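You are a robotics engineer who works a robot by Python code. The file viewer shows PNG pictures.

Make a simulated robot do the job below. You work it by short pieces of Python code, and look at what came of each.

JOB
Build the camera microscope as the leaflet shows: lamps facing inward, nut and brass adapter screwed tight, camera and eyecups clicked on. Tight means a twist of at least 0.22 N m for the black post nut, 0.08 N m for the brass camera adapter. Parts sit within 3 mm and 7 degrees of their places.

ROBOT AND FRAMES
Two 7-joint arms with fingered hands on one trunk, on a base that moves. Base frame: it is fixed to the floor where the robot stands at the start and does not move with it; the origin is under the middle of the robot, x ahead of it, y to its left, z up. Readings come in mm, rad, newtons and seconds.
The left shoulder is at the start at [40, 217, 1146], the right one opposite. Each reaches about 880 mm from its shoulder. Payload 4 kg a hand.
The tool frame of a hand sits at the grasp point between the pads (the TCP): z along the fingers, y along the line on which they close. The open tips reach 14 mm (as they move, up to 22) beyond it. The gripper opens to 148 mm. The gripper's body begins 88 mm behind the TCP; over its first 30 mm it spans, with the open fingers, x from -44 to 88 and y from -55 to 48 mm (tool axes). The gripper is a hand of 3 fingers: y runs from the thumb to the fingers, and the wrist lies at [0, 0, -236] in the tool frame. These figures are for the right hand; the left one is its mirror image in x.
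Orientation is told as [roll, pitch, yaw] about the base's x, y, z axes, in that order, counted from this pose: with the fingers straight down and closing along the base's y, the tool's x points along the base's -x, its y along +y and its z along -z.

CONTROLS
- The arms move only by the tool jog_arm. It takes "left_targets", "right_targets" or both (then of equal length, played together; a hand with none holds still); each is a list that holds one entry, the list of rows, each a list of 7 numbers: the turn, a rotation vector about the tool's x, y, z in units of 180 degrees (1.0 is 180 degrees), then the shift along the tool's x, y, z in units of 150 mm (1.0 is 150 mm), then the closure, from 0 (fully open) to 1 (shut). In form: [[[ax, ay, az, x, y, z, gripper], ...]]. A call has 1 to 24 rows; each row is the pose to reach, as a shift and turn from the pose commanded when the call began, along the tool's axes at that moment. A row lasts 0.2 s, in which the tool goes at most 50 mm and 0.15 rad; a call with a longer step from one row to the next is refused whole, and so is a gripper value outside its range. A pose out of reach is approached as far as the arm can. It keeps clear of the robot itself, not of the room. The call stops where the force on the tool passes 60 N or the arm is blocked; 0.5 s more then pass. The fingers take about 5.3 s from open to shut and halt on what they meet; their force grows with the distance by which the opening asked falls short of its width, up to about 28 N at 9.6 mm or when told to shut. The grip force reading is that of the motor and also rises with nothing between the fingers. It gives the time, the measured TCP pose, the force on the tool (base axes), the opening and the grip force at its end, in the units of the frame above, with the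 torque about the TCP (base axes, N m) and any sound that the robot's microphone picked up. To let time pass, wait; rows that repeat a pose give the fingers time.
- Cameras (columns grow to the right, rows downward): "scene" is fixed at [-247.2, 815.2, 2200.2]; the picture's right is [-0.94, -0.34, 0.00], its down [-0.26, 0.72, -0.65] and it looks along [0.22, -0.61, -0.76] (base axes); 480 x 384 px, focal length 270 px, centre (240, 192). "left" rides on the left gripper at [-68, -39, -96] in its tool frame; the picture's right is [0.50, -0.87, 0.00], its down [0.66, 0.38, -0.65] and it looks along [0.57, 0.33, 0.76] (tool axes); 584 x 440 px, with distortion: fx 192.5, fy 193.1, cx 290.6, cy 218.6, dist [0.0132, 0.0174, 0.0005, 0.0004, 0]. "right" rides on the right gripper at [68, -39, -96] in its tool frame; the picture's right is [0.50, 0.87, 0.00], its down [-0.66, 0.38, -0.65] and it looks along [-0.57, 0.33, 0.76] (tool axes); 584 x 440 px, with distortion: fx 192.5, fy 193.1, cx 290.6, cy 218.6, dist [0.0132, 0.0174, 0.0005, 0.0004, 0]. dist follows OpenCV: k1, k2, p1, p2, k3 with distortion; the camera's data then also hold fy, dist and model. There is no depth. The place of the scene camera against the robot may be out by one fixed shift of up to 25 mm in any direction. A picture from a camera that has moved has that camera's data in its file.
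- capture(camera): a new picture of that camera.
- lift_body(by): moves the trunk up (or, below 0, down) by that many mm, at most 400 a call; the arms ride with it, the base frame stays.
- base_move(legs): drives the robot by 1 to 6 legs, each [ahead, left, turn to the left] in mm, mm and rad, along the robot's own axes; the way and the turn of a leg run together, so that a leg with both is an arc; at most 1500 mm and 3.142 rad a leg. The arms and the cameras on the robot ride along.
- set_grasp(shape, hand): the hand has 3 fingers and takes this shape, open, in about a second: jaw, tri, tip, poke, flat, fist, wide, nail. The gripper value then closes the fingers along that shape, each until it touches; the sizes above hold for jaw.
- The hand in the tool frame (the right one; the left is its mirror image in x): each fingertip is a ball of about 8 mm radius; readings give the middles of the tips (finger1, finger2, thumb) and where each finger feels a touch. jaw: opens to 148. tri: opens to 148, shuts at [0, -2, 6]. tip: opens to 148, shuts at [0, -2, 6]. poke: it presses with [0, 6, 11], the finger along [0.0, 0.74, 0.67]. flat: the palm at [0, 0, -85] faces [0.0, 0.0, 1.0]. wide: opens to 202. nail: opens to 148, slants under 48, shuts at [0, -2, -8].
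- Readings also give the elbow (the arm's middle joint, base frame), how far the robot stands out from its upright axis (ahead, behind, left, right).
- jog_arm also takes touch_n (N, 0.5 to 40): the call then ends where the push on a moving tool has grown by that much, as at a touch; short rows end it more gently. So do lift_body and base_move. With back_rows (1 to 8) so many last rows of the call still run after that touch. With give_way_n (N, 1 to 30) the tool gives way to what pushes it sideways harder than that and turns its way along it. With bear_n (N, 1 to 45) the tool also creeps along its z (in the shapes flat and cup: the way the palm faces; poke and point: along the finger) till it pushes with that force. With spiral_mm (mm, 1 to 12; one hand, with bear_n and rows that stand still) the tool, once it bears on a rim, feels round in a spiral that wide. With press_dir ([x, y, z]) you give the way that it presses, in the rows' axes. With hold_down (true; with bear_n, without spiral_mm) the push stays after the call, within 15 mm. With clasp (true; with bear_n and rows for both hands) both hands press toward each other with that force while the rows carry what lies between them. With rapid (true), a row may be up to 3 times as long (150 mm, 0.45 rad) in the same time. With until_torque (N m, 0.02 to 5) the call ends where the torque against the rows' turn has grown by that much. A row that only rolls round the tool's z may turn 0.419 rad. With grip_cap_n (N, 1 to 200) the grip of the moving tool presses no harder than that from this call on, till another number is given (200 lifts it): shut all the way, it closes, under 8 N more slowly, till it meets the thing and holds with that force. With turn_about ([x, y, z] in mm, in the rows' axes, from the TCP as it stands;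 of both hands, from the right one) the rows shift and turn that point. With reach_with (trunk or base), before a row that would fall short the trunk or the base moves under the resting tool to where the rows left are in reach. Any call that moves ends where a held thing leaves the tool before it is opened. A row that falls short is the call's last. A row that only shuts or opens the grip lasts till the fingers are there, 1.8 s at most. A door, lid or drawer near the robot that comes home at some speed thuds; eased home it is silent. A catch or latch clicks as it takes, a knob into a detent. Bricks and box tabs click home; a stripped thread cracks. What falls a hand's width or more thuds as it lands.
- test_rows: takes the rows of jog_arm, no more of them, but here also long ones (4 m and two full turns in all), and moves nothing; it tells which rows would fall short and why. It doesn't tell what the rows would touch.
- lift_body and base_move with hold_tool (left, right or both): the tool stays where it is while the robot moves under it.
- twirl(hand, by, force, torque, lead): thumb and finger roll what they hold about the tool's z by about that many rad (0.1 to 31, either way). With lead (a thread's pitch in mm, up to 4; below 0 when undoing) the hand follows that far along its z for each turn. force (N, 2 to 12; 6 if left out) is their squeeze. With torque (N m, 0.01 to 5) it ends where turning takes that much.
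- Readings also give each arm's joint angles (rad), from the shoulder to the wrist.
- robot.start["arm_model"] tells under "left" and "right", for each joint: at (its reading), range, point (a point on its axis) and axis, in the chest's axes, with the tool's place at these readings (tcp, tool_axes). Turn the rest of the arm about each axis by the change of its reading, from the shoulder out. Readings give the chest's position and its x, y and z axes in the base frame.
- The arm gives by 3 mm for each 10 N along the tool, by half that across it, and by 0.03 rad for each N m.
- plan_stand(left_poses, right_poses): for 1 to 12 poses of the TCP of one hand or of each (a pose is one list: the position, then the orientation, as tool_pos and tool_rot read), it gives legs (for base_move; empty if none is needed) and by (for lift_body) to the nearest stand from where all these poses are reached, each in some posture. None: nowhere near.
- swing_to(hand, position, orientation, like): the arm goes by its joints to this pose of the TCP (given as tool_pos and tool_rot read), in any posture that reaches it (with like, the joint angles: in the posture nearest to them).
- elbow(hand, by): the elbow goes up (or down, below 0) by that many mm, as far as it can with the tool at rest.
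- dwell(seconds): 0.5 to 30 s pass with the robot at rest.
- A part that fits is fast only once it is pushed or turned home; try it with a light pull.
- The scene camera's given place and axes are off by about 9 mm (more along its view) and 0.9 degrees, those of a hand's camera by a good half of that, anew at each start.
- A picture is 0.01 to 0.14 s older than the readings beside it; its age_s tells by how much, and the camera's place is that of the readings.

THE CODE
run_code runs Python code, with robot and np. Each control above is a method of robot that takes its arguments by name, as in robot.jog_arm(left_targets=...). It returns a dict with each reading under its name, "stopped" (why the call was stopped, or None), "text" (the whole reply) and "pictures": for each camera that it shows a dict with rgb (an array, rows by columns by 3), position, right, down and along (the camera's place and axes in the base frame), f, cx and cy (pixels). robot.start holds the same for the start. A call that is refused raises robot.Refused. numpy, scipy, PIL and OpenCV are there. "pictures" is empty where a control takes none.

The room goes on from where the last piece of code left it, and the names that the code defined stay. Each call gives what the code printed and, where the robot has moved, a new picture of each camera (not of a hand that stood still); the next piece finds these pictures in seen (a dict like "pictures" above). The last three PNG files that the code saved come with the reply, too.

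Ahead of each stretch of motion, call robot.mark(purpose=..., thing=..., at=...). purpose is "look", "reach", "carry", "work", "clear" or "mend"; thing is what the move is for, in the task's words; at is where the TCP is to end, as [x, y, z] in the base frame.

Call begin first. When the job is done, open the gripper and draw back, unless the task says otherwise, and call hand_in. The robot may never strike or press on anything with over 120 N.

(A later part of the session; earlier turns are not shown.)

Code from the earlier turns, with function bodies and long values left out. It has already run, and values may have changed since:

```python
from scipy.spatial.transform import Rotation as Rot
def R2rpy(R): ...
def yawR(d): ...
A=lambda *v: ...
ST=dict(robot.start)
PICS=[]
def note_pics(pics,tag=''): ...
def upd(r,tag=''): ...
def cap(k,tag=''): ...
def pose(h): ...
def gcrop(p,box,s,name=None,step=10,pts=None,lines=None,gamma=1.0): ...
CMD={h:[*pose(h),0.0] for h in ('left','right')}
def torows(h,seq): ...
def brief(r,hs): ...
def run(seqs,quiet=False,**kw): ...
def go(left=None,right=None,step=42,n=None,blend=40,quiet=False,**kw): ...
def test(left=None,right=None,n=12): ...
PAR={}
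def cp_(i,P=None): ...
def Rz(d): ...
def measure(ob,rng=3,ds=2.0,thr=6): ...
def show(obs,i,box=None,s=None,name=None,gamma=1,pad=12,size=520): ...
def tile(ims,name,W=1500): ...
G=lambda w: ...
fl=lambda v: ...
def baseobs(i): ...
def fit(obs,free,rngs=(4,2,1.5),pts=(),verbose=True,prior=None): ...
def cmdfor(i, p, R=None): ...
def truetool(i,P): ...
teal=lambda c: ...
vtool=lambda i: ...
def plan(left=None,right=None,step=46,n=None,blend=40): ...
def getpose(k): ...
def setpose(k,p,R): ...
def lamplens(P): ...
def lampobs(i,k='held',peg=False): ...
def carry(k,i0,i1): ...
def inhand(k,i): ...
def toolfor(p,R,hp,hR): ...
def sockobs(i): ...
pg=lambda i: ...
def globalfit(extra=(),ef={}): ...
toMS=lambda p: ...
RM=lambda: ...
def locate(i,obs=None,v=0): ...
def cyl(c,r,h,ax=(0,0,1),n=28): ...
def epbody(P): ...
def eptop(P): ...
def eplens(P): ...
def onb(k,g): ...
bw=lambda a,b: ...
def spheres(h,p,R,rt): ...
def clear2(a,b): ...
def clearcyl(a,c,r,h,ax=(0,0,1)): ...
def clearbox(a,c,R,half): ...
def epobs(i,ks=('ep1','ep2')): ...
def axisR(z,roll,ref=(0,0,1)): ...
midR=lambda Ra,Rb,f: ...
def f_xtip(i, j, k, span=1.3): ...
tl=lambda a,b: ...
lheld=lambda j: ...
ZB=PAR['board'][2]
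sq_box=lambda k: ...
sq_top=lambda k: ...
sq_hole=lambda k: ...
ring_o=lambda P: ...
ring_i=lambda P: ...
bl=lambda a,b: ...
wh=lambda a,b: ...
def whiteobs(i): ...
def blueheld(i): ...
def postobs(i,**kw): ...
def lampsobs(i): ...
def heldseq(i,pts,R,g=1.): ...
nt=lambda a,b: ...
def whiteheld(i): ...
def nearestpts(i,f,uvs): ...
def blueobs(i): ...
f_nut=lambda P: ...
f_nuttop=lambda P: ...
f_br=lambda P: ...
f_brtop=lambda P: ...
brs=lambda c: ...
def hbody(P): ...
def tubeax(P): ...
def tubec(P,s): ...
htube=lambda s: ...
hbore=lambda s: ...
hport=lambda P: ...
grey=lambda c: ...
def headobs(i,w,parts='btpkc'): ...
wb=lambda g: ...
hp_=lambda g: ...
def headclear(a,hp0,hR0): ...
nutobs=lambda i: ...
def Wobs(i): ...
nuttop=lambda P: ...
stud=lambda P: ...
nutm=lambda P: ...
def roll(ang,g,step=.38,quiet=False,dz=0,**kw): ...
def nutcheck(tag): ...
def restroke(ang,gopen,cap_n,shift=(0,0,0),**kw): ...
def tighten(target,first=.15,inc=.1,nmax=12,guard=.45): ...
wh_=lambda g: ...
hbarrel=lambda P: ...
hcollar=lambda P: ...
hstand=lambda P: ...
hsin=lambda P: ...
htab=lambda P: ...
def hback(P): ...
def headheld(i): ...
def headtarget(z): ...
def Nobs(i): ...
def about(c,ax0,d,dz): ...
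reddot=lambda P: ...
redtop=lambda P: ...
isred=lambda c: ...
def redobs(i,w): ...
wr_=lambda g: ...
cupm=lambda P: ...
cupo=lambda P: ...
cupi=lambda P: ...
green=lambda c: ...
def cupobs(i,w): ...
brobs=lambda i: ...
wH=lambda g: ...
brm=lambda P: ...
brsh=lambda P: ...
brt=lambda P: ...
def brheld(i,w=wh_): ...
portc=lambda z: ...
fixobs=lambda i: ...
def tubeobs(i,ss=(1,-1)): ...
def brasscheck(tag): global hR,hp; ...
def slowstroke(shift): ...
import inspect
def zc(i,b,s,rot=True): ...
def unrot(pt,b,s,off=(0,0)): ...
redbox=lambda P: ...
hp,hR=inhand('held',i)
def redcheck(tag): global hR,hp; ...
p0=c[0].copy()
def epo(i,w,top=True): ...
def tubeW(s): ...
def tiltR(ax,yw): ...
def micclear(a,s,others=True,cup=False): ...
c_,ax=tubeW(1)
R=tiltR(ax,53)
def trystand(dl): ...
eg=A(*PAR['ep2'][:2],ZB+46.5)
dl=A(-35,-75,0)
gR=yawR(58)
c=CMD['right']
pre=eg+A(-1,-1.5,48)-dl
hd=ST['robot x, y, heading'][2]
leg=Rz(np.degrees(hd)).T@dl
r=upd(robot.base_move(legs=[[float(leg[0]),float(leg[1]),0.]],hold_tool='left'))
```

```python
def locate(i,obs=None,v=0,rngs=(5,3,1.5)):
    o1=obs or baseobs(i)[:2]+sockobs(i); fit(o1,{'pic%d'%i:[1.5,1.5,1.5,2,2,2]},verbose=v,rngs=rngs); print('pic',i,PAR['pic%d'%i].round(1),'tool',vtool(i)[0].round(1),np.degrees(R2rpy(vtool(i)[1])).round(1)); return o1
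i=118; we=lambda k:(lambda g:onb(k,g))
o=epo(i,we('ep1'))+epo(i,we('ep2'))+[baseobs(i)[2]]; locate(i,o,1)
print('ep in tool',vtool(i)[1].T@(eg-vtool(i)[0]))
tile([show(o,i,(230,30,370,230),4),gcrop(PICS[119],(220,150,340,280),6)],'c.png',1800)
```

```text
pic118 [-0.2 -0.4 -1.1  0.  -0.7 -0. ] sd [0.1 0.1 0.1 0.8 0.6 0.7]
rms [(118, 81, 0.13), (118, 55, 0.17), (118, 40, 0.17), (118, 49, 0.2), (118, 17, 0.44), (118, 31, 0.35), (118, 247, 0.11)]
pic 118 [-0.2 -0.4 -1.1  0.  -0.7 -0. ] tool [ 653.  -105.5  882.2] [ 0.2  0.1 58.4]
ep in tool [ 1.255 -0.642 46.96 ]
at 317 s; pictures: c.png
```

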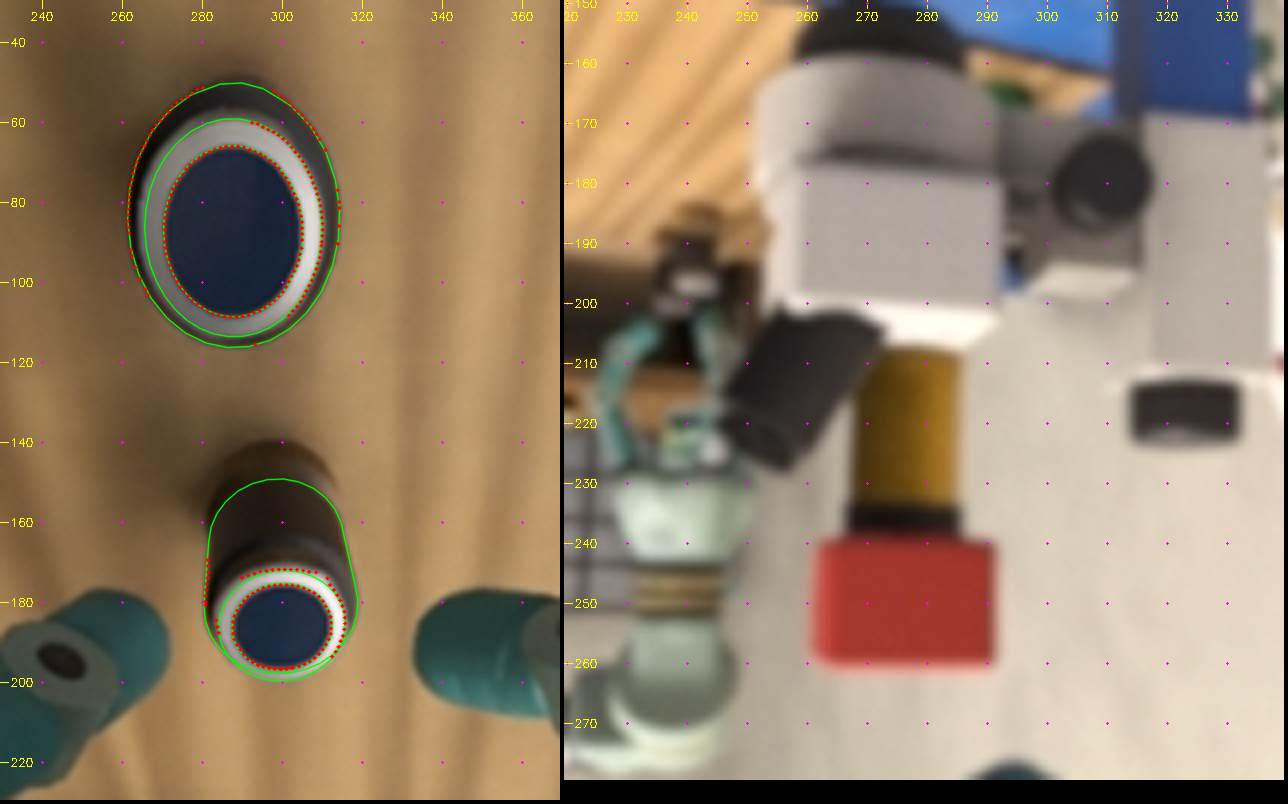

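```python
print(clearcyl(spheres('right',eg,gR,31),A(*PAR['ep1'][:2],ZB),16,58))
p,R=cmdfor(118,eg-gR@A(0,.6,0),gR)
r=go(right=[(p,R,G(44))],quiet=True)
r=run({'right':[(p,R,1.)]},grip_cap_n=12)
def epgripped(k,other):
    global hp,hR
    b=cap('right',k+' gripped'); i=b['i']
    o1=locate(i,sum([epo(i,we(n)) for n in other],[])+[baseobs(i)[2]])
    setpose('held',A(*PAR[k][:2],ZB),np.eye(3)); o=epo(i,wh_); fit(o,{'held':[2,2,1,1.5,1.5,0]},rngs=(4,3,2,1.5)); hp,hR=inhand('held',i)
    show(o+o1,i,(220,60,380,270),4,'c.png')
epgripped('ep2',['ep1'])
```

```text
(25.0, 'th5')
t 319.1 stopped: None
right [652.6, -108.1, 834.8] [ 0.1 -0.3 57.9] F [1.0, -0.6, -0.4] T [0.0, 0.02, 0.05] w 28.0 gf 12.0 [[18.8, 10.7, 4.9], [-18.0, 11.3, 6.0], [0.1, -21.2, 6.2]]
   left_mean force : [-0.26, -0.13, 0.07]
   right_mean force : [0.33, 0.01, 0.38]
   right_touch : [[14.3, 8.4, 5.2], [-14.4, 7.8, 5.1], [-0.3, -15.0, 6.4]]
   right joints allow a turn about the tool's z of : [2.094, -4.014]
pic 120 right ep2 gripped
pic 120 [-0.1 -0.  -1.   1.  -1.  -2.4] tool [ 652.8 -107.4  834.8] [-0.  -0.3 58. ]
held [ 652.1 -106.3  789.     0.2    0.     0. ] sd [0.4 0.6 0.4 0.5 0.5]
rms [(120, 49, 0.05), (120, 17, 0.17), (120, 10, 0.28)]
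held world [ 652.145 -106.349  789.004] [0.178 0.02  0.   ] axis [ 0.    -0.003  1.   ] in tool [-0.327  1.1   45.783] [-0.003 -0.002 -1.   ]
at 319 s; pictures: scene, right, c.png
```

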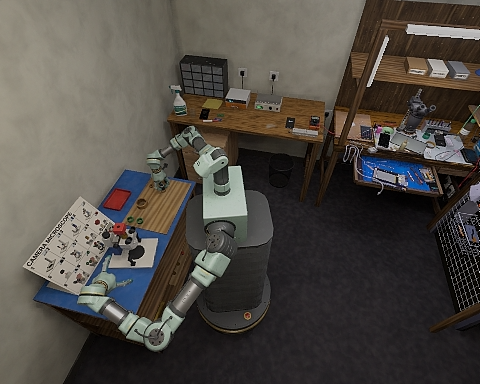

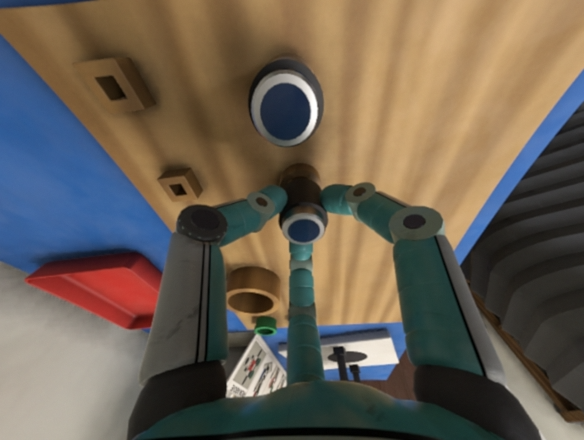

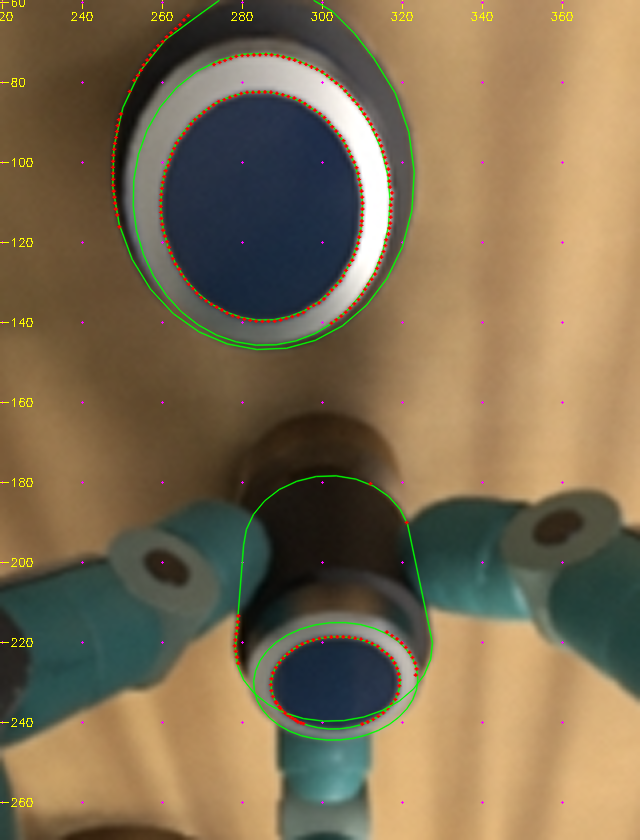

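```python
PAR['tube'][3]=30.4
def pathclear(sq,s,cup=False):
    return min((min(micclear(spheres('right',p,R,24),s,cup=cup)),k) for k,(p,R,g) in enumerate(sq))
def epcarry(s,yw,off=A(-.3,-1.3,.5),gap=8,dry=False):
    c_,ax=tubeW(s); tR=tiltR(ax,yw); tp=c_+ax*gap-tR@hp+off; c=CMD['right']
    up=c[0]+A(0,0,75); near=tp+ax*35+RM()@A(-5,-10,0)
    sq=plan(right=[(up,c[1],1.),((up+near)/2+A(0,10,55),midR(c[1],tR,.6),1.),(near,tR,1.),(tp,tR,1.)],blend=30,step=42)
    print(tp,len(sq['right']),pathclear(sq['right'],s),[(x[0]-c[0]).round(1) for x in sq['right'][:3]])
    if not dry: robot.mark(purpose='carry',thing='eyepiece',at=fl(tp-ax*(gap+21.5))); return run(sq)
epbar=lambda P:cyl((0,0,P['epb'][1]),P['epb'][0],21.5-P['epb'][1]); PAR['epb']=A(11.,0.)
r=epcarry(-1,46)
a=cap('left','ep over tube'); b=cap('right','ep over tube')
tile([gcrop(b,(220,80,400,260),5),gcrop(a,(200,180,310,290),8)],'c.png',1900)
```

```text
[ 497.896  299.339 1052.364] 17 ((23.0, 'f22'), 16) [array([0. , 0. , 9.1]), array([-0. ,  0. , 29.9]), array([-1. ,  2.4, 62.5])]
t 323.9 stopped: None
right [498.0, 298.8, 1051.5] [-13.8 -26.9  49.4] F [-0.3, -0.6, -0.8] T [0.0, -0.01, 0.0] w 28.0 gf 12.3 [[18.8, 10.7, 4.9], [-18.0, 11.3, 6.0], [0.1, -21.2, 6.2]]
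   right_touch : [[14.2, 8.0, 4.4], [-14.1, 8.5, 4.5], [-0.1, -14.4, 5.7]]
   right joints allow a turn about the tool's z of : [0.698, -6.283]
pic 121 left ep over tube
pic 122 right ep over tube
at 324 s; pictures: scene, right, c.png
```

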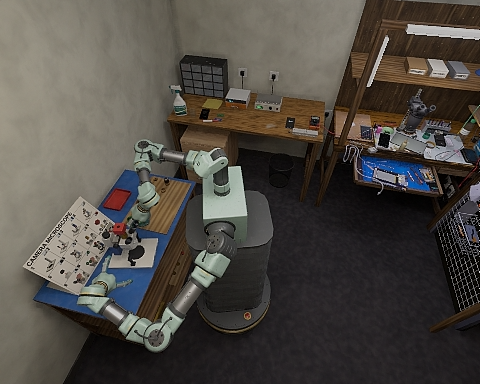

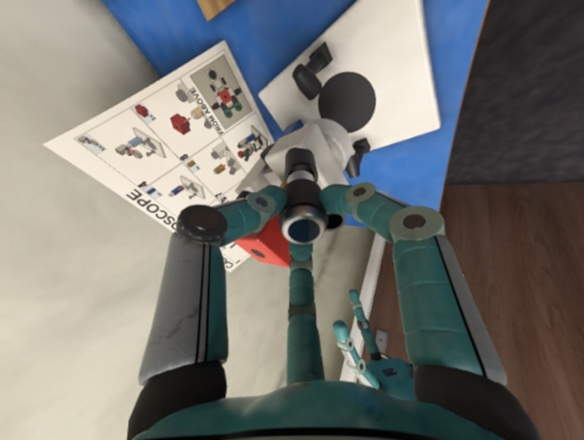

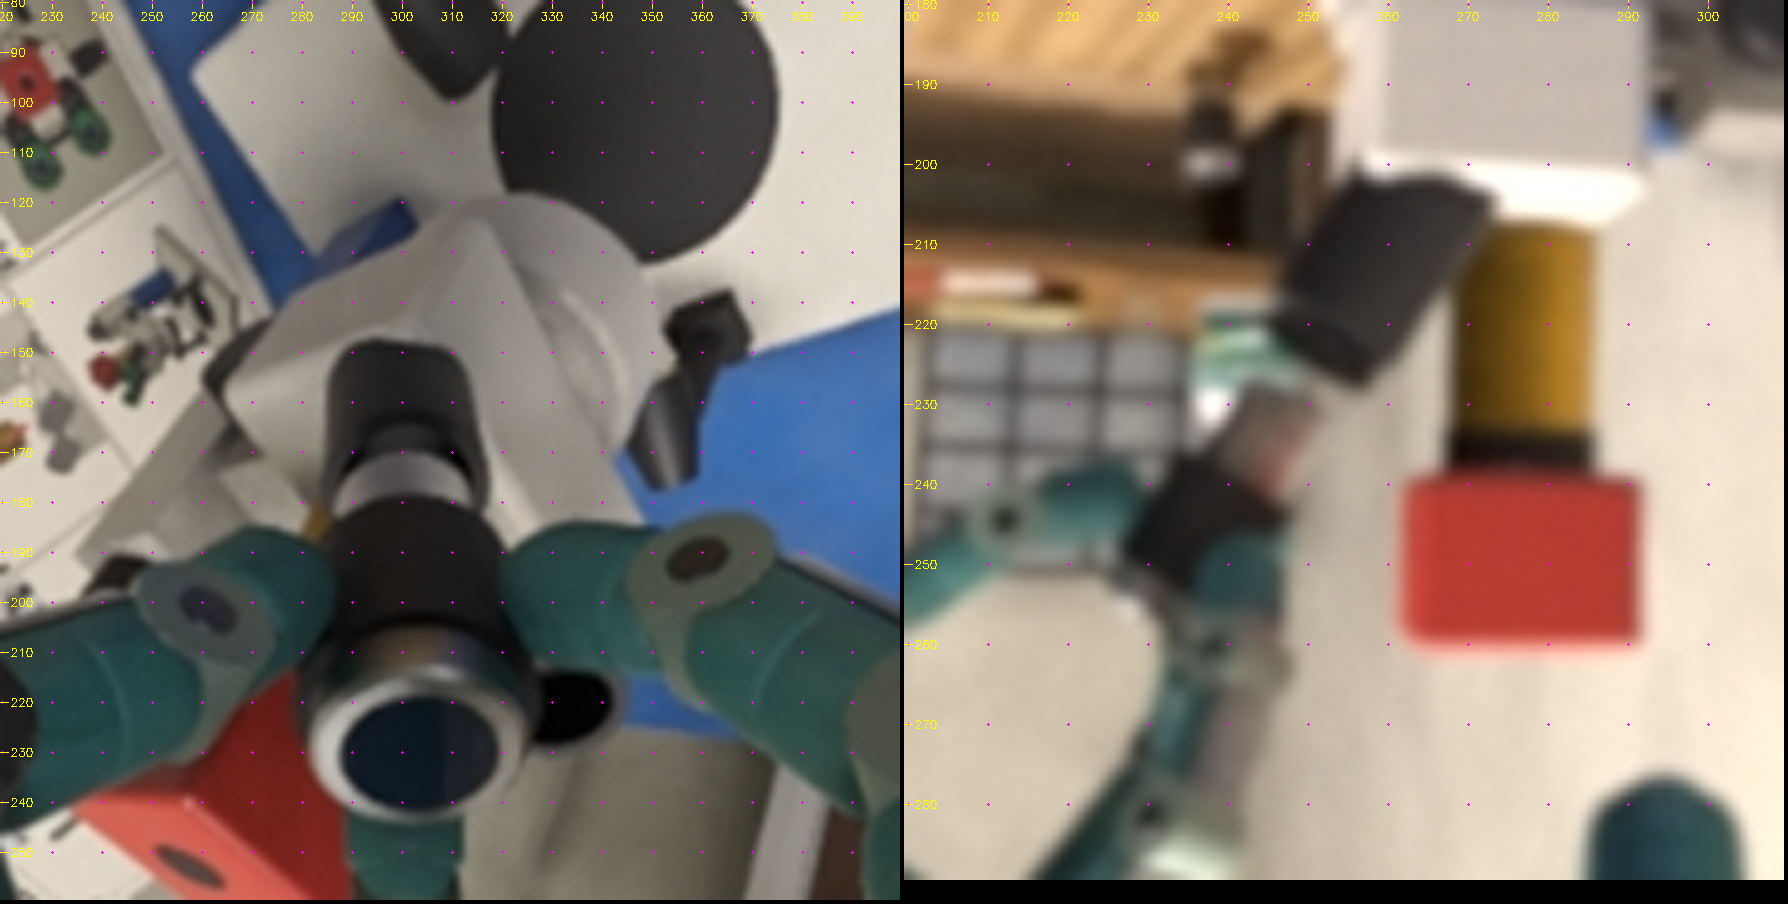

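```python
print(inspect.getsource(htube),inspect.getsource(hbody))
def hobs(i,ss=(1,-1)):
    o=[dict(i=i,f=wH(hbody),hull=1,col=lambda a,b:a.min()>90 and b.sum()<a.sum()-90 and not teal(b) and not teal(a),w=.3)]
    for s in ss: o+=[dict(i=i,f=wH(htube(s)),hull=1,col=lambda a,b:a.max()<80 and b.sum()>a.sum()+130 and not teal(b) and not teal(a),ds=1.5),dict(i=i,f=wH(hbore(s)),col=lambda a,b:a.max()<25 and b.sum()>a.sum()+45 and b.max()<110 and not teal(b),thr=4,ds=1.)]
    return o
def epheld(i,w=None):
    w=w or wh_
    return [dict(i=i,f=w(eplens),col=lambda a,b:b[2]>b[0]+4 and a.sum()>b.sum()+100 and not teal(a),ds=1.5),
      dict(i=i,f=w(epbody),hull=1,col=lambda a,b:a.max()<62 and b.sum()>a.sum()+90 and not teal(b) and not teal(a),ds=1.,w=.7),
      dict(i=i,f=w(epbar),hull=1,col=lambda a,b:a.max()<75 and b.sum()>a.sum()+120 and not teal(b) and not teal(a),ds=1.,w=.7)]
def tuberel(s,k='held',z0=0):
    c_,ax=tubeW(s); Rt=tiltR(ax,0)@yawR(0).T@Rz(20.5); p,R=getpose(k); d=Rt.T@(p+R[:,2]*z0-c_); print('rel tube (back,left,up)',d.round(2),'axis err deg',np.degrees(Rt.T@R[:,2])[:2].round(2)); return d,Rt
i,j=122,121; PAR['pic121']=PAR['pic96'].copy()
ob=baseobs(i)[:2]+sockobs(i); locate(i,ob,1)
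oj=baseobs(j)[1:]+sockobs(j)+Nobs(j)+blueobs(j); fit(oj,{'pic%d'%j:[1.5,1.5,1.5,3,3,3]},prior={'pic%d'%j:PAR['pic96']},verbose=1)
p,R=vtool(i); setpose('held',p+R@hp,R@hR); H0=PAR['H'].copy()
o=epheld(i); oe=epheld(j)[1:2]; fit(o,{'held':[1,1,1,1,1,0],'epb':[.5,1]},rngs=(3,2,1.5)); inhand('held',i)
oh=hobs(i); tuberel(-1)
for x in oh+oe: measure(x,2)
ohj=hobs(j)[1::2]
for x in ohj: measure(x,2)
tile([show(o+oh+ob,i,(250,110,370,250),7),show(oe+ohj+epheld(j)[2:],j,(210,190,290,270),10)],'c.png',1900)
```

```text
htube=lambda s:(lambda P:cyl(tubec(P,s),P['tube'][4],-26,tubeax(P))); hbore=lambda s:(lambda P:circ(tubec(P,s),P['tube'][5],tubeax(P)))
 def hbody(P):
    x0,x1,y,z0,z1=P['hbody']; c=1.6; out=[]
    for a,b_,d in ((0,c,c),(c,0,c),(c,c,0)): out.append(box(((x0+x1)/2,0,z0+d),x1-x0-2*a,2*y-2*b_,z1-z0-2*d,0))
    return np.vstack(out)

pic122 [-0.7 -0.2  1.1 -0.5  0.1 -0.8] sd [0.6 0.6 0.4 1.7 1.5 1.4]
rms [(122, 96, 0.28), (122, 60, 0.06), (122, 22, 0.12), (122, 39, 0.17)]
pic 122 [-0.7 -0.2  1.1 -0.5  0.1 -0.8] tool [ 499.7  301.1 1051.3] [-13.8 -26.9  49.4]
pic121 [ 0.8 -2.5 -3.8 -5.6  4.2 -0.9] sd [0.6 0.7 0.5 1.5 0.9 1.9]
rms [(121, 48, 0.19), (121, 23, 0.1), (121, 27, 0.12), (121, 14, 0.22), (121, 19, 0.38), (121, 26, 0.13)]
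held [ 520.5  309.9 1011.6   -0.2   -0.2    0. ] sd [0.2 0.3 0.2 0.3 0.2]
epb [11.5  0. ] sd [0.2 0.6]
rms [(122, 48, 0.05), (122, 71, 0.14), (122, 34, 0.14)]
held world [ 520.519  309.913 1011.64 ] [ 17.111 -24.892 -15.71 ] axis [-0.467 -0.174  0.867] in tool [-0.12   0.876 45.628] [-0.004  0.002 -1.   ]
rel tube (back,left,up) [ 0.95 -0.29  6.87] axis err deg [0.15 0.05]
at 324 s; pictures: c.png
```

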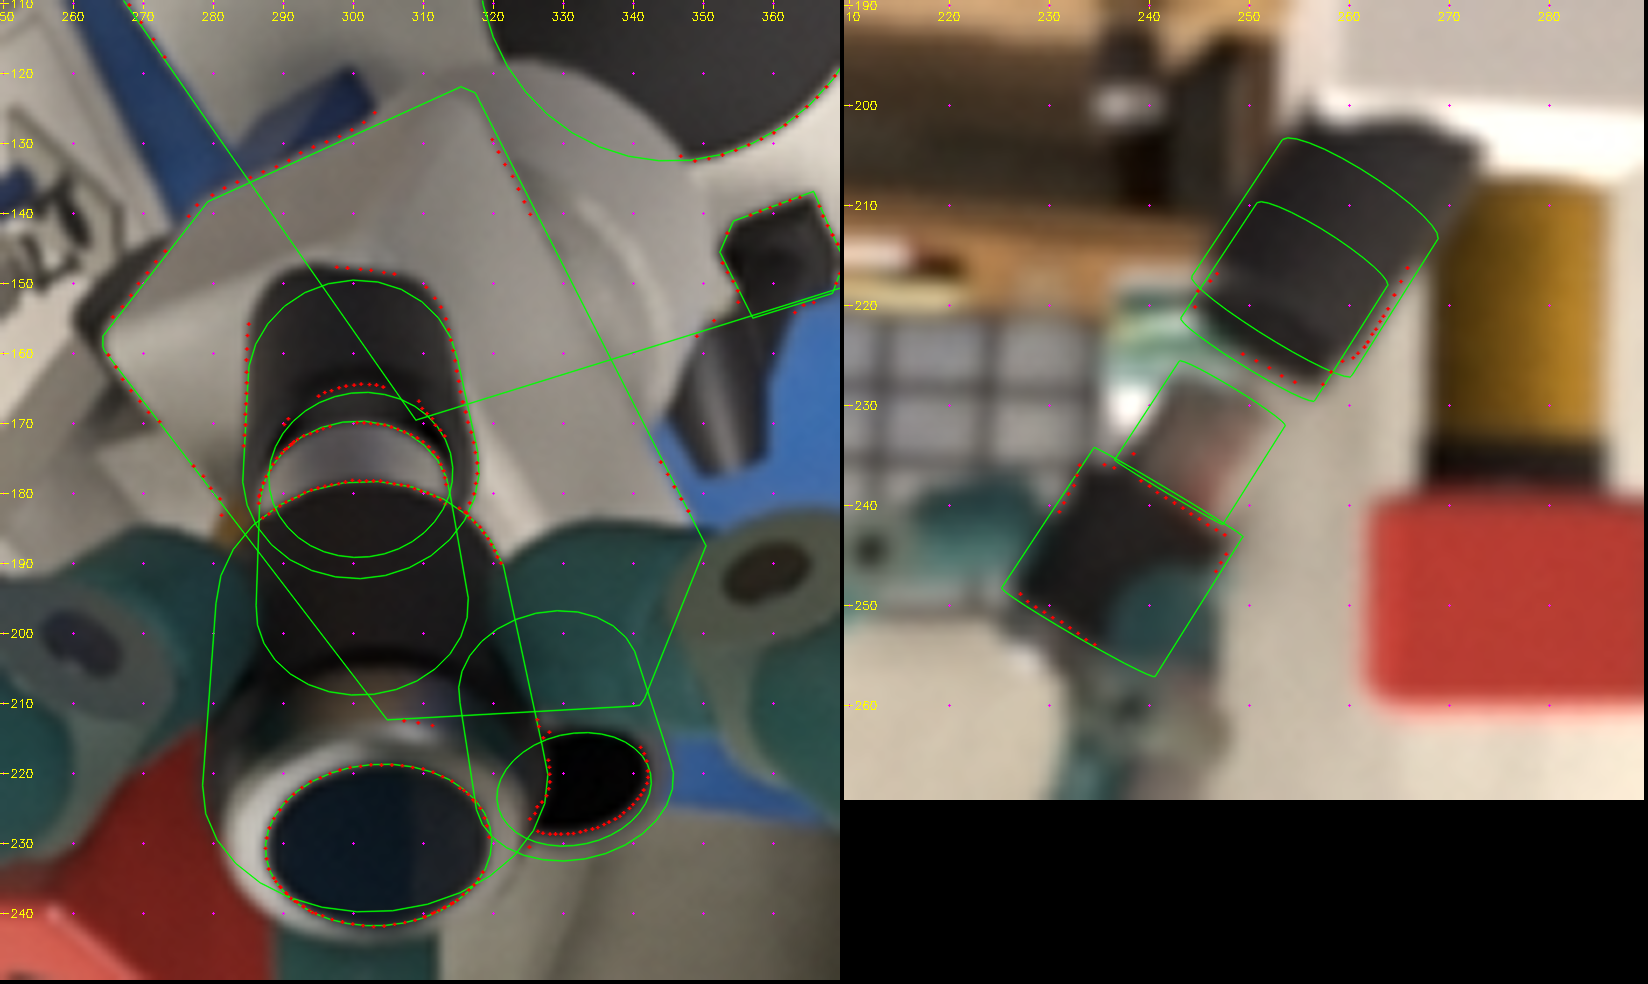

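```python
oh=hobs(i); oh[4]['keep']=lambda u,v:v<170 and np.hypot((u-301)/14,(v-181)/12)>1.1; oh[3]['keep']=lambda u,v:v>157; oh[2]['keep']=lambda u,v:u>329; oh[1]['w']=0.
PAR['H']=H0.copy(); fit(oh+ob,{'H':[1,1,.7,.5,.5,1.5],'pic122':[1.5,1.5,1.5,2,2,2]},rngs=(2,1.5,1)); print(H0)
fit(o,{'held':[1,1,1,.5,.5,0]},rngs=(2,1.5),verbose=0); hp,hR=inhand('held',i); d,Rt=tuberel(-1)
print([toMS(tubeW(s)[0]) for s in (1,-1)])
show(o+oh,i,(250,110,370,250),7,'c.png')
```

```text
H [549.1 354.1 875.7   0.3   0.2  -1.4] sd [0.5 0.6 0.4 0.2 0.2 0.2]
pic122 [-0.9  0.1  0.7 -0.7  0.2 -1.1] sd [0.6 0.6 0.4 1.7 1.4 1.3]
rms [(122, 49, 0.2), (122, 6, 0.21), (122, 22, 0.08), (122, 28, 0.2), (122, 19, 0.13), (122, 90, 0.2), (122, 60, 0.08), (122, 23, 0.18), (122, 37, 0.15)]
[547.517 354.436 877.031   0.704   0.352  -1.462]
held world [ 520.407  309.78  1012.083] [ 17.095 -24.899 -15.713] axis [-0.467 -0.174  0.867] in tool [-0.121  0.882 45.665] [-0.004  0.002 -1.   ]
rel tube (back,left,up) [ 0.82 -0.3   8.91] axis err deg [ 0.32 -0.24]
[array([-46.372,  34.981, 203.412]), array([-49.313, -27.234, 203.04 ])]
at 324 s; pictures: c.png
```

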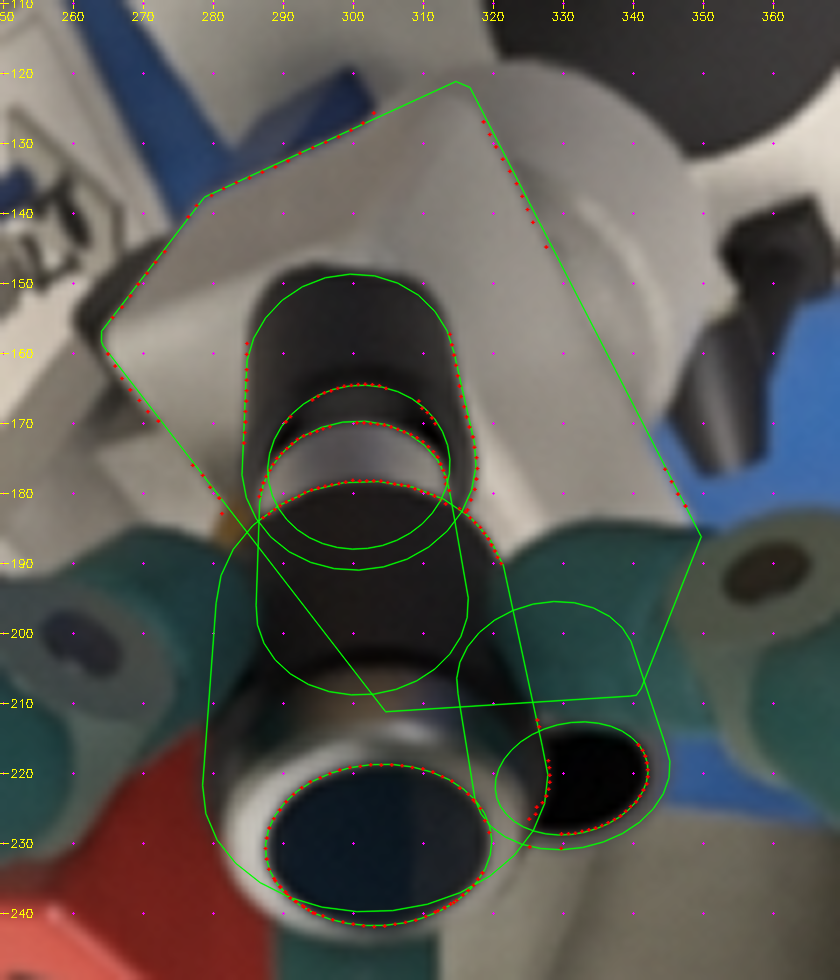

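```python
c=CMD['right']; c_,ax=tubeW(-1); p0=c[0]-Rt@A(d[0],d[1],0); pm=A(ST['right_tool_pos'])
r=run({'right':[(p0-ax*z,c[1],1.) for z in (3.5,6.5,8.5,10.5,13,17,21,25,28,30,31.5,33)]},touch_n=4)
print('went',(A(ST['right_tool_pos'])-pm)@Rt)
a=cap('left','ep in tube'); b=cap('right','ep in tube')
tile([gcrop(b,(220,80,400,260),5),gcrop(a,(200,180,310,290),8)],'c.png',1900)
```

```text
t 326.6 stopped: None
right [512.6, 303.9, 1022.9] [-13.9 -26.9  49.5] F [-1.3, 0.1, 2.3] T [-0.02, 0.0, 0.01] w 27.9 gf 12.0 [[18.8, 10.7, 4.9], [-18.0, 11.3, 6.0], [-0.3, -20.4, 4.7]]
   right_touch : [[13.5, 8.6, 5.0], [-13.8, 7.9, 5.6], [0.1, -15.3, 4.9]]
   right joints allow a turn about the tool's z of : [0.698, -6.283]
went [ -1.031  -0.181 -32.497]
pic 123 left ep in tube
pic 124 right ep in tube
at 327 s; pictures: scene, right, c.png
```

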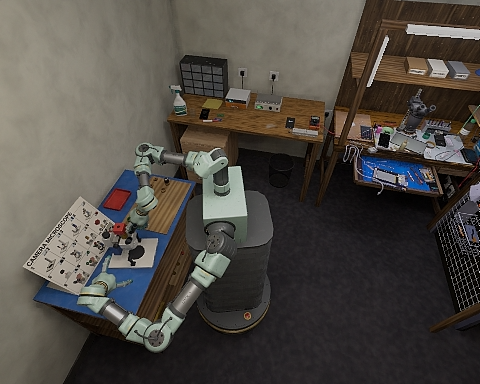

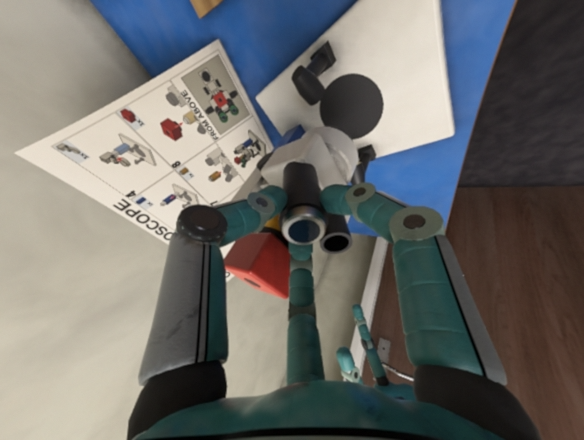

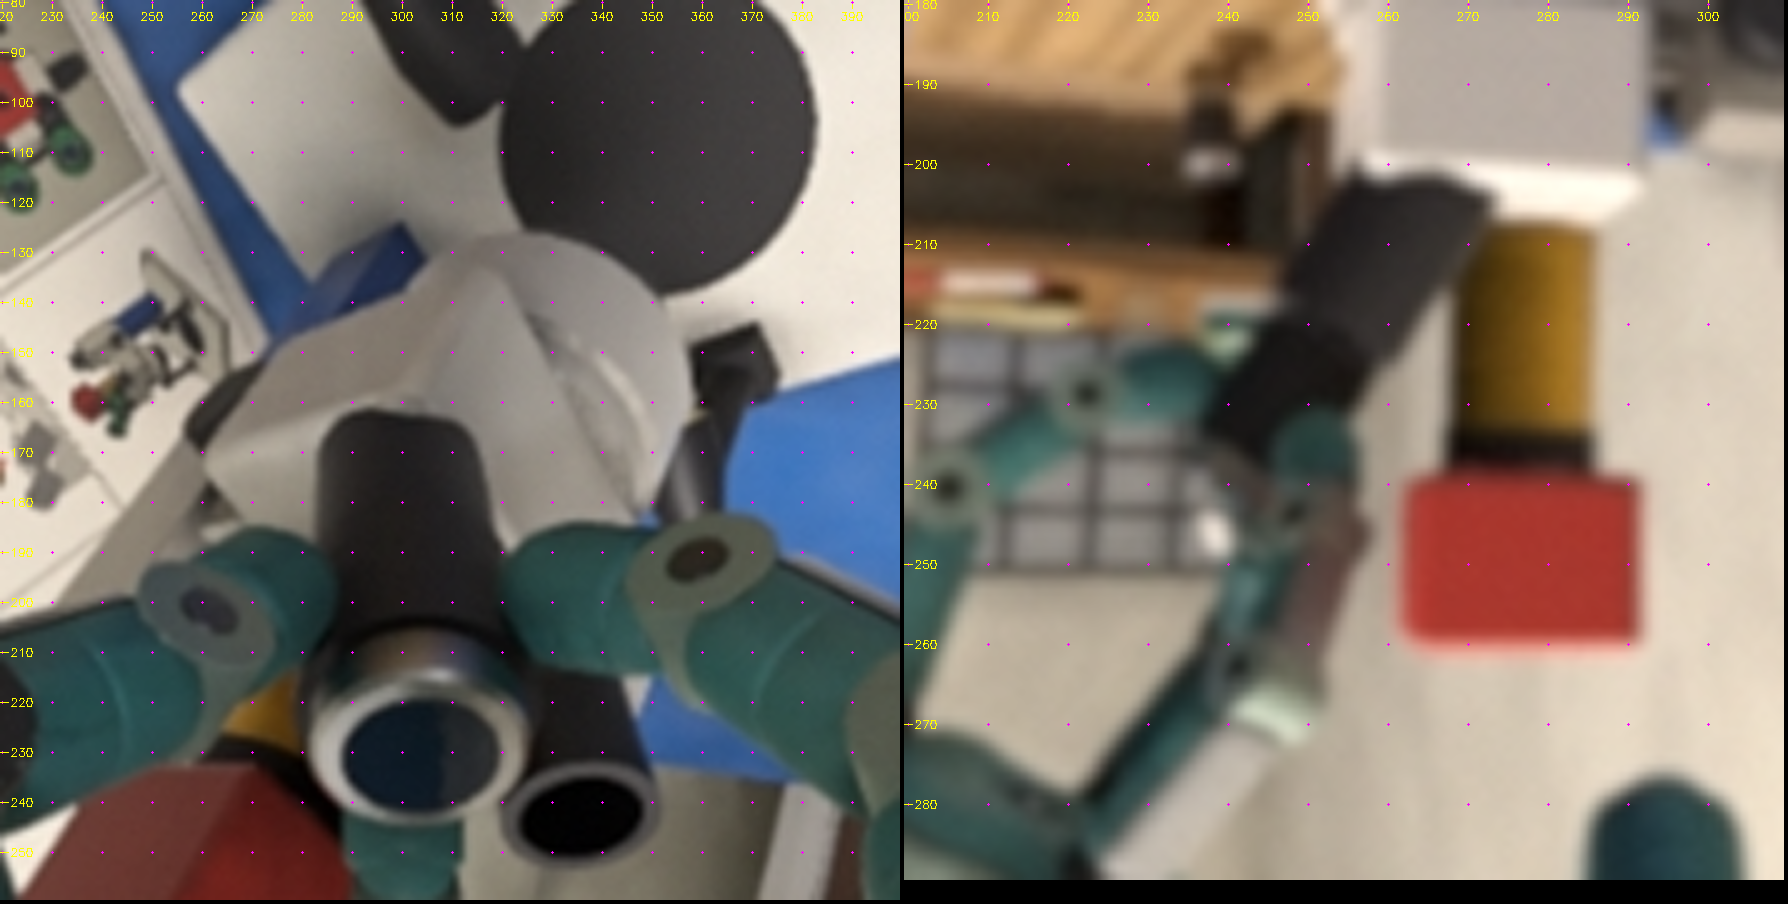

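```python
def headfit(i,ss=(1,-1),extra=()):
    ob=baseobs(i)[:2]+sockobs(i); locate(i,ob,0); oh=hobs(i,ss)
    for x in oh[1::2]: x['w']=.3
    fit(oh+ob+list(extra),{'H':[1.5,1.5,.5,.5,.5,3],'pic%d'%i:[1.5,1.5,1.5,2,2,2]},rngs=(4,3,2,1.5,1),verbose=2); print([toMS(tubeW(s)[0]).round(1) for s in (1,-1)],'yaw',Rot.from_matrix(getpose('H')[1]).as_euler('xyz',degrees=True).round(1)); return oh+ob
c=CMD['right']; piv=A(549.3,353.6,0)+A(-1.3,-1.8,0); p1=c[0]+ax*1.2
rot=lambda a:(piv+Rz(a)@(p1-piv),Rz(a)@c[1],1.)
robot.mark(purpose='work',thing='head',at=fl(rot(3.6)[0]))
r=run({'right':[rot(a) for a in (.4,1.2,2.,2.8,3.6)]},touch_n=5)
a=cap('left','head squared'); b=cap('right','head squared'); i=b['i']
Hp,HR=getpose('H'); setpose('H',Hp,Rz(2.5)@HR); oh=headfit(i,(1,))
tile([show(oh,i,(220,80,400,280),5),gcrop(a,(200,160,310,290),8)],'c.png',1900)
```

```text
t 328.0 stopped: None
right [514.7, 301.9, 1024.0] [-14.  -26.7  53.1] F [-0.5, 0.9, 0.6] T [0.05, 0.02, -0.01] w 27.9 gf 11.7 [[18.8, 11.4, 4.3], [-18.6, 10.6, 4.8], [-0.3, -20.4, 4.7]]
   right_touch : [[14.4, 9.2, 5.1], [-14.0, 8.2, 5.0], [0.1, -14.7, 4.6]]
   right joints allow a turn about the tool's z of : [0.698, -6.283]
pic 125 left head squared
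pic 126 right head squared
pic 126 [-1.2  0.2  0.2 -0.4 -0.3 -0.2] tool [ 516.1  303.8 1024. ] [-13.9 -26.8  53.1]
H [549.9 352.9 875.6  -0.2  -0.1  -0.1] sd [0.7 0.7 0.3 0.3 0.3 0.6]
[array([-47.6,  32.5, 203.1]), array([-48. , -29.8, 202.9])] yaw [ 0.2  0.1 21.7]
at 328 s; pictures: scene, right, c.png
```

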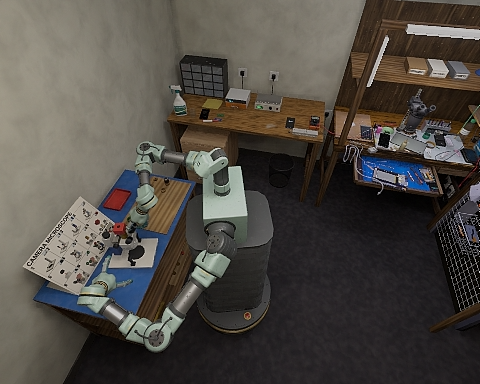

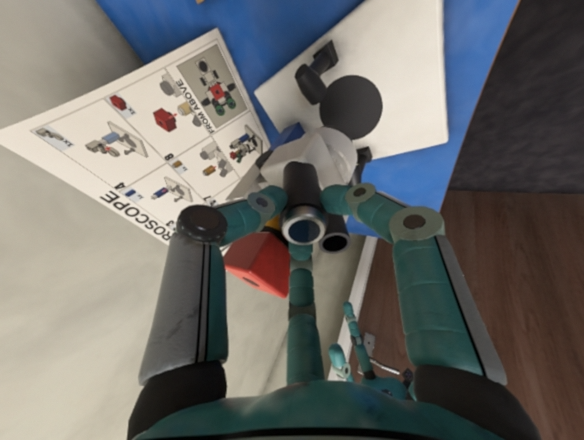

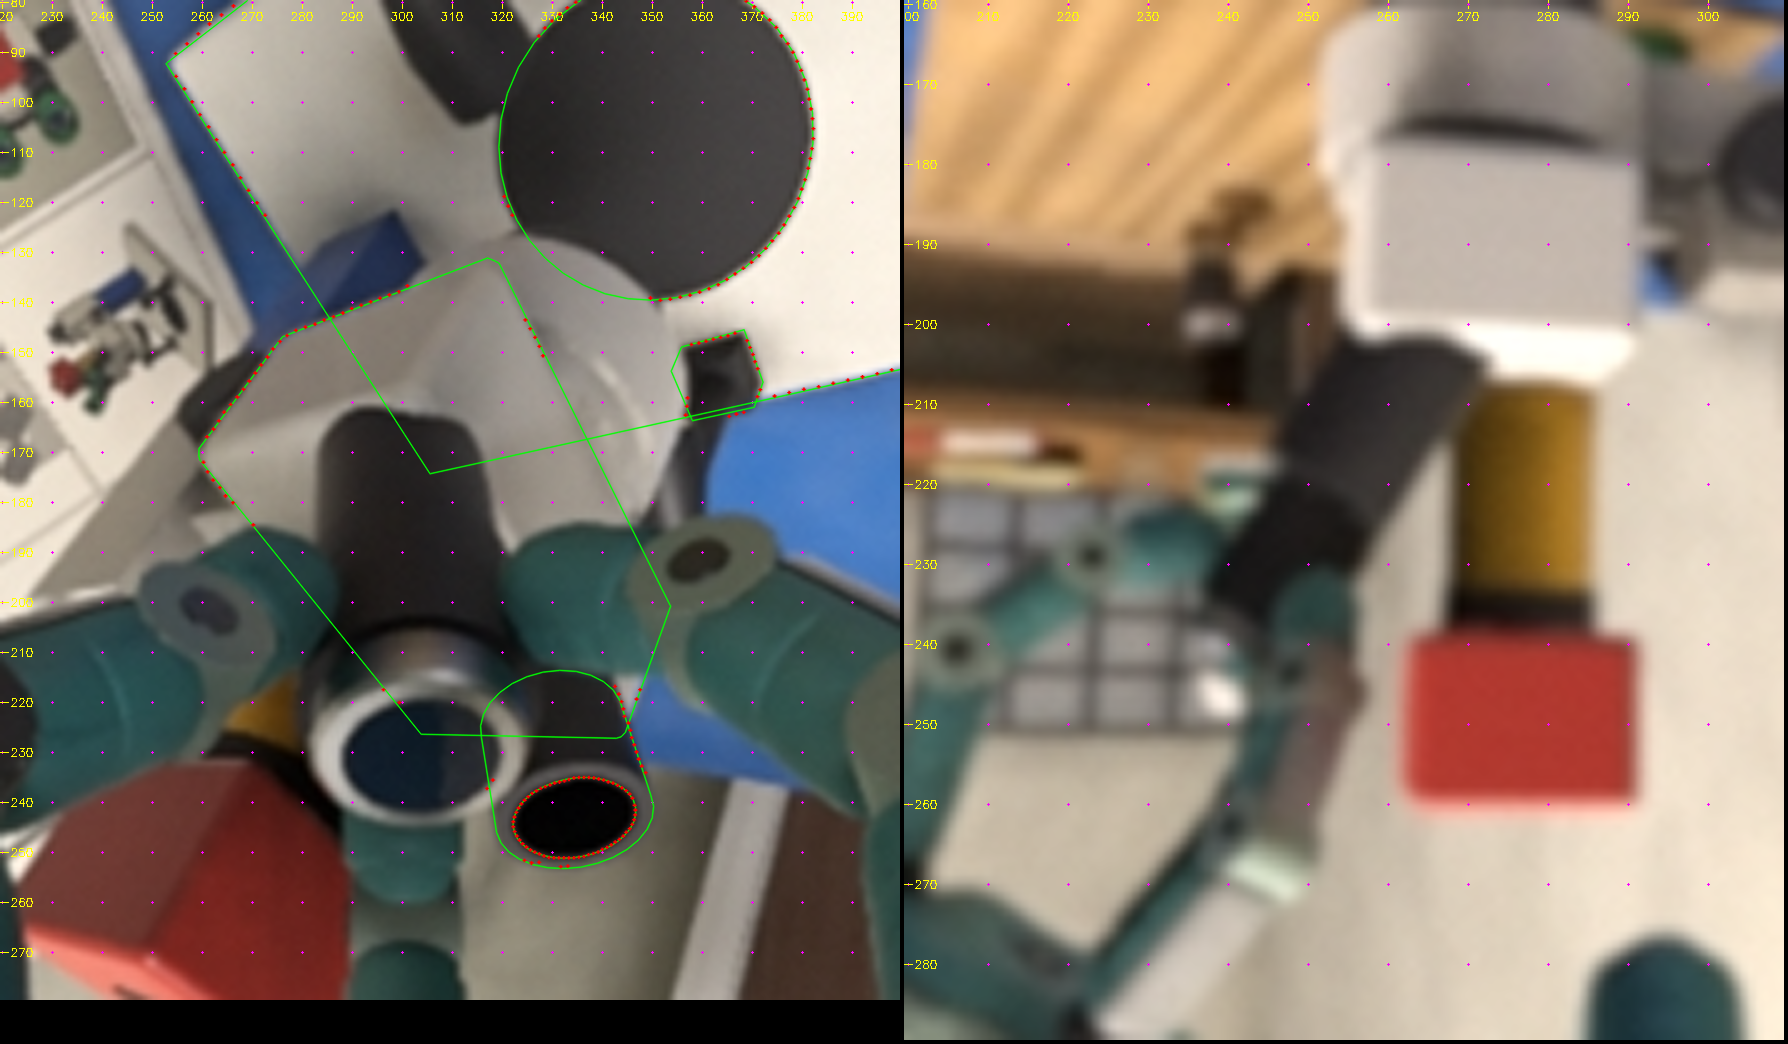

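```python
rp,rR=getpose('RED'); setpose('RED',portc(98.9+46.1),Rz(113.4)); c_,ax=tubeW(-1)
c=CMD['right']; print(micclear(spheres('right',*vtool(126),28),-1)); robot.mark(purpose='clear',thing='first eyepiece',at=fl(c[0]+ax*45))
r=run({'right':[(c[0],c[1],G(39))]},quiet=True); print(r['right_grip_width'],r.get('right_touch'))
eg=A(*PAR['ep1'][:2],ZB+46.5); gR=yawR(52); pre=eg+A(-.8,-1.5,36)
robot.mark(purpose='reach',thing='second eyepiece',at=fl(eg))
c=CMD['right']; out=c[0]+ax*60; up=pre+A(0,0,45)
sq=plan(right=[(out,c[1],G(40)),((out+up)/2+A(0,10,55),midR(c[1],gR,.4),G(43)),(up,gR,G(45)),(pre,gR,G(45))],blend=25,step=42)
print([min(micclear(spheres('right',p,R,28),1)) for p,R,g in sq['right'][:6]])
r=run(sq)
b=cap('right','above ep1'); a=cap('left','ep in'); i=b['i']
o=epo(i,we('ep1'))+[baseobs(i)[2]]; locate(i,o,1)
print('ep in tool',vtool(i)[1].T@(eg-vtool(i)[0]))
tile([show(o,i,(230,130,370,270),5),gcrop(a,(220,170,320,280),7)],'c.png',1800)
```

```text
[(8.2, 'f25'), (14.5, 'f21'), (9.6, 'f26')]
39.8 None
[(2.0, 'f20'), (5.1, 'f20'), (25.8, 'f20'), (28.9, 'f20'), (45.2, 'f20'), (73.6, 'f25')]
t 334.3 stopped: None
right [660.8, -174.3, 869.0] [ 0.  -0.1 51.9] F [0.0, -0.4, -0.4] T [-0.01, -0.03, -0.01] w 45.4 gf 0.1 [[26.8, 15.1, 6.8], [-26.3, 15.0, 6.1], [-0.3, -29.7, 4.6]]
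   right joints allow a turn about the tool's z of : [2.094, -3.84]
pic 127 right above ep1
pic 128 left ep in
pic127 [ 0.2  0.5 -1.1  1.2 -1.4  0.1] sd [0.2 0.1 0.2 0.8 1.  1.1]
rms [(127, 50, 0.11), (127, 22, 0.13), (127, 25, 0.21), (127, 140, 0.07)]
pic 127 [ 0.2  0.5 -1.1  1.2 -1.4  0.1] tool [ 660.4 -173.4  869.5] [-0.1 -0.1 51.9]
ep in tool [-1.185  1.119 34.261]
at 334 s; pictures: scene, right, c.png
```

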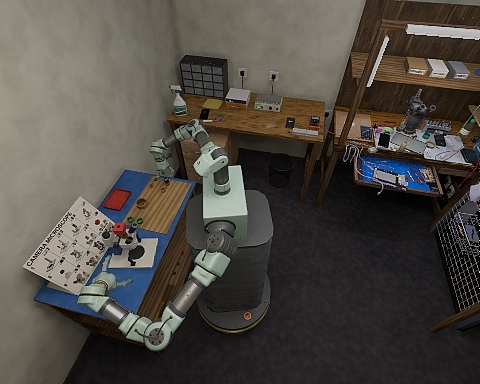

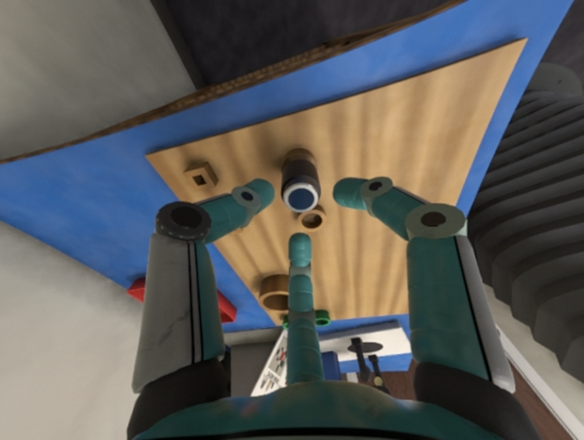

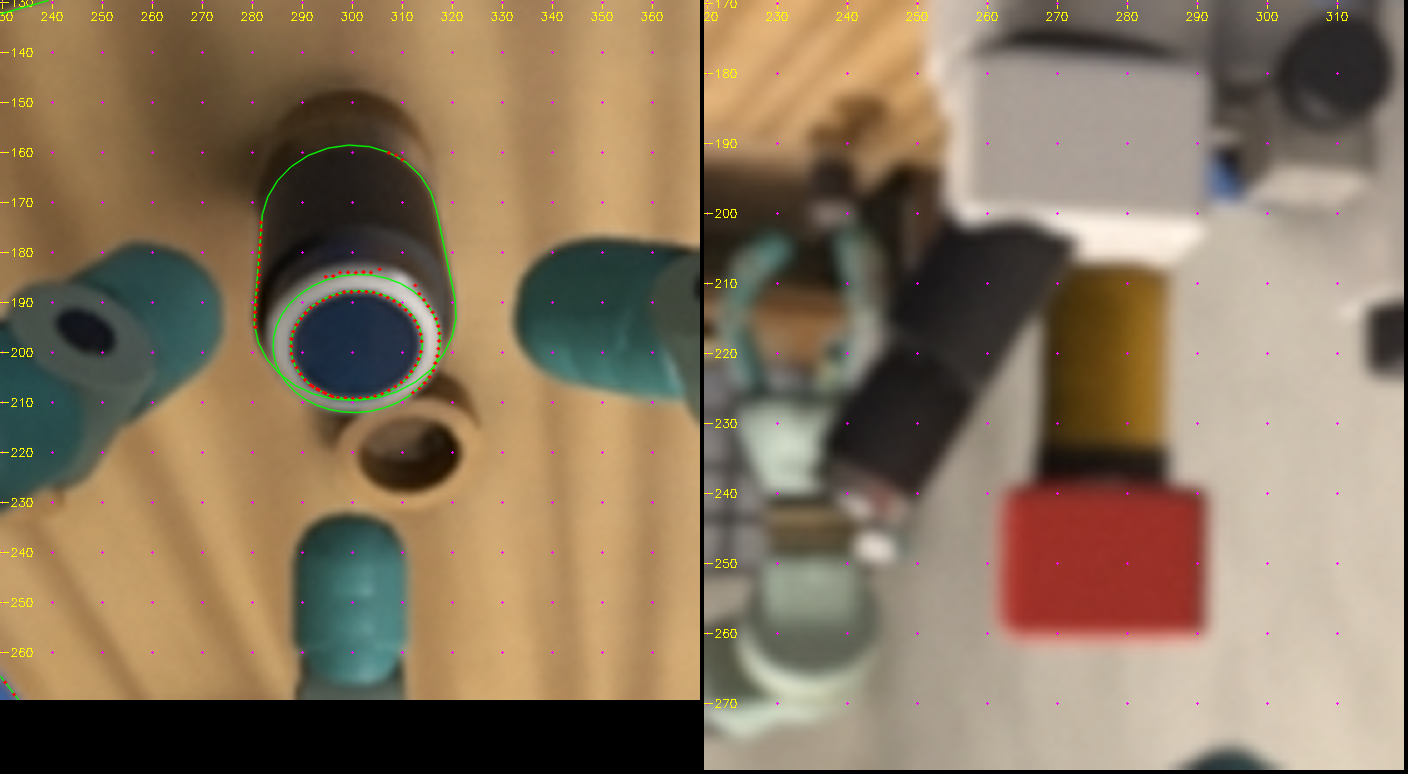

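```python
p,R=cmdfor(127,eg-gR@A(0,.8,0),gR)
r=go(right=[(p,R,G(43))],quiet=True)
r=run({'right':[(p,R,1.)]},grip_cap_n=12)
epgripped('ep1',[])
def heldsph(p,R,zs,r): return np.array([[*(p+R[:,2]*z),r] for z in zs]),['held']*len(zs)
c_,ax=tubeW(1); tR=tiltR(ax,55); tp=c_+ax*8-tR@A(0,.9,45.7)+A(-1.2,-1.6,.6); c=CMD['right']
up=c[0]+A(0,0,75); over=tp+ax*45+RM()@A(-8,-75,0); near=tp+ax*38+RM()@A(-3,-8,0)
sq=plan(right=[(up,c[1],1.),((up+over)/2+A(0,10,55),midR(c[1],tR,.55),1.),(over,tR,1.),(near,tR,1.),(tp,tR,1.)],blend=25,step=42)
print(len(sq['right']),pathclear(sq['right'],1),[min(micclear(heldsph(p,R,(0,15,30,40),16),1))[0] for p,R,g in sq['right'][-9:]])
print(min(clear2(spheres('right',p,R,24),spheres('left',*CMD['left'][:2],82)) for p,R,g in sq['right']))
print(robot.test_rows(right_targets=[torows('right',sq['right'])])['text'])
```

```text
t 336.3 stopped: None
right [660.1, -172.3, 836.7] [ 0.2  0.  52. ] F [-0.5, 0.3, -0.1] T [-0.02, -0.03, -0.02] w 28.3 gf 12.2 [[19.0, 11.7, 5.3], [-17.6, 10.1, 4.6], [-0.2, -19.6, 5.8]]
   left_mean force : [-0.05, 0.17, 0.2]
   right_mean force : [0.1, -0.08, 0.43]
   right_touch : [[14.6, 9.4, 6.0], [-14.5, 7.7, 5.1], [1.1, -15.8, 5.3]]
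   right joints allow a turn about the tool's z of : [2.094, -3.84]
pic 129 right ep1 gripped
pic 129 [-0.8  1.2 -0.   2.2 -1.1 -0.5] tool [ 661.6 -171.1  835.9] [-0.  -0.  51.9]
held [ 660.1 -170.5  789.3    0.2    0.2    0. ] sd [0.4 0.6 0.4 0.4 0.4]
rms [(129, 52, 0.04), (129, 31, 0.33), (129, 1, 0.07)]
held world [ 660.074 -170.526  789.286] [0.246 0.206 0.   ] axis [ 0.004 -0.004  1.   ] in tool [ 0.545  1.602 46.597] [ 0.001 -0.006 -1.   ]
20 ((20.5, 'th0'), 19) [144.3, 103.6, 63.7, 26.7, 8.3, 8.5, 21.7, 18.2, 16.2]
(93.3, 'f210', 'f20')
every row is in reach
right fingertips at the last pose, as now bent (base frame): [[461.0, 348.0, 1035.0], [480.0, 375.0, 1051.0], [495.0, 343.0, 1051.0]]
at 336 s; pictures: scene, right, c.png
```

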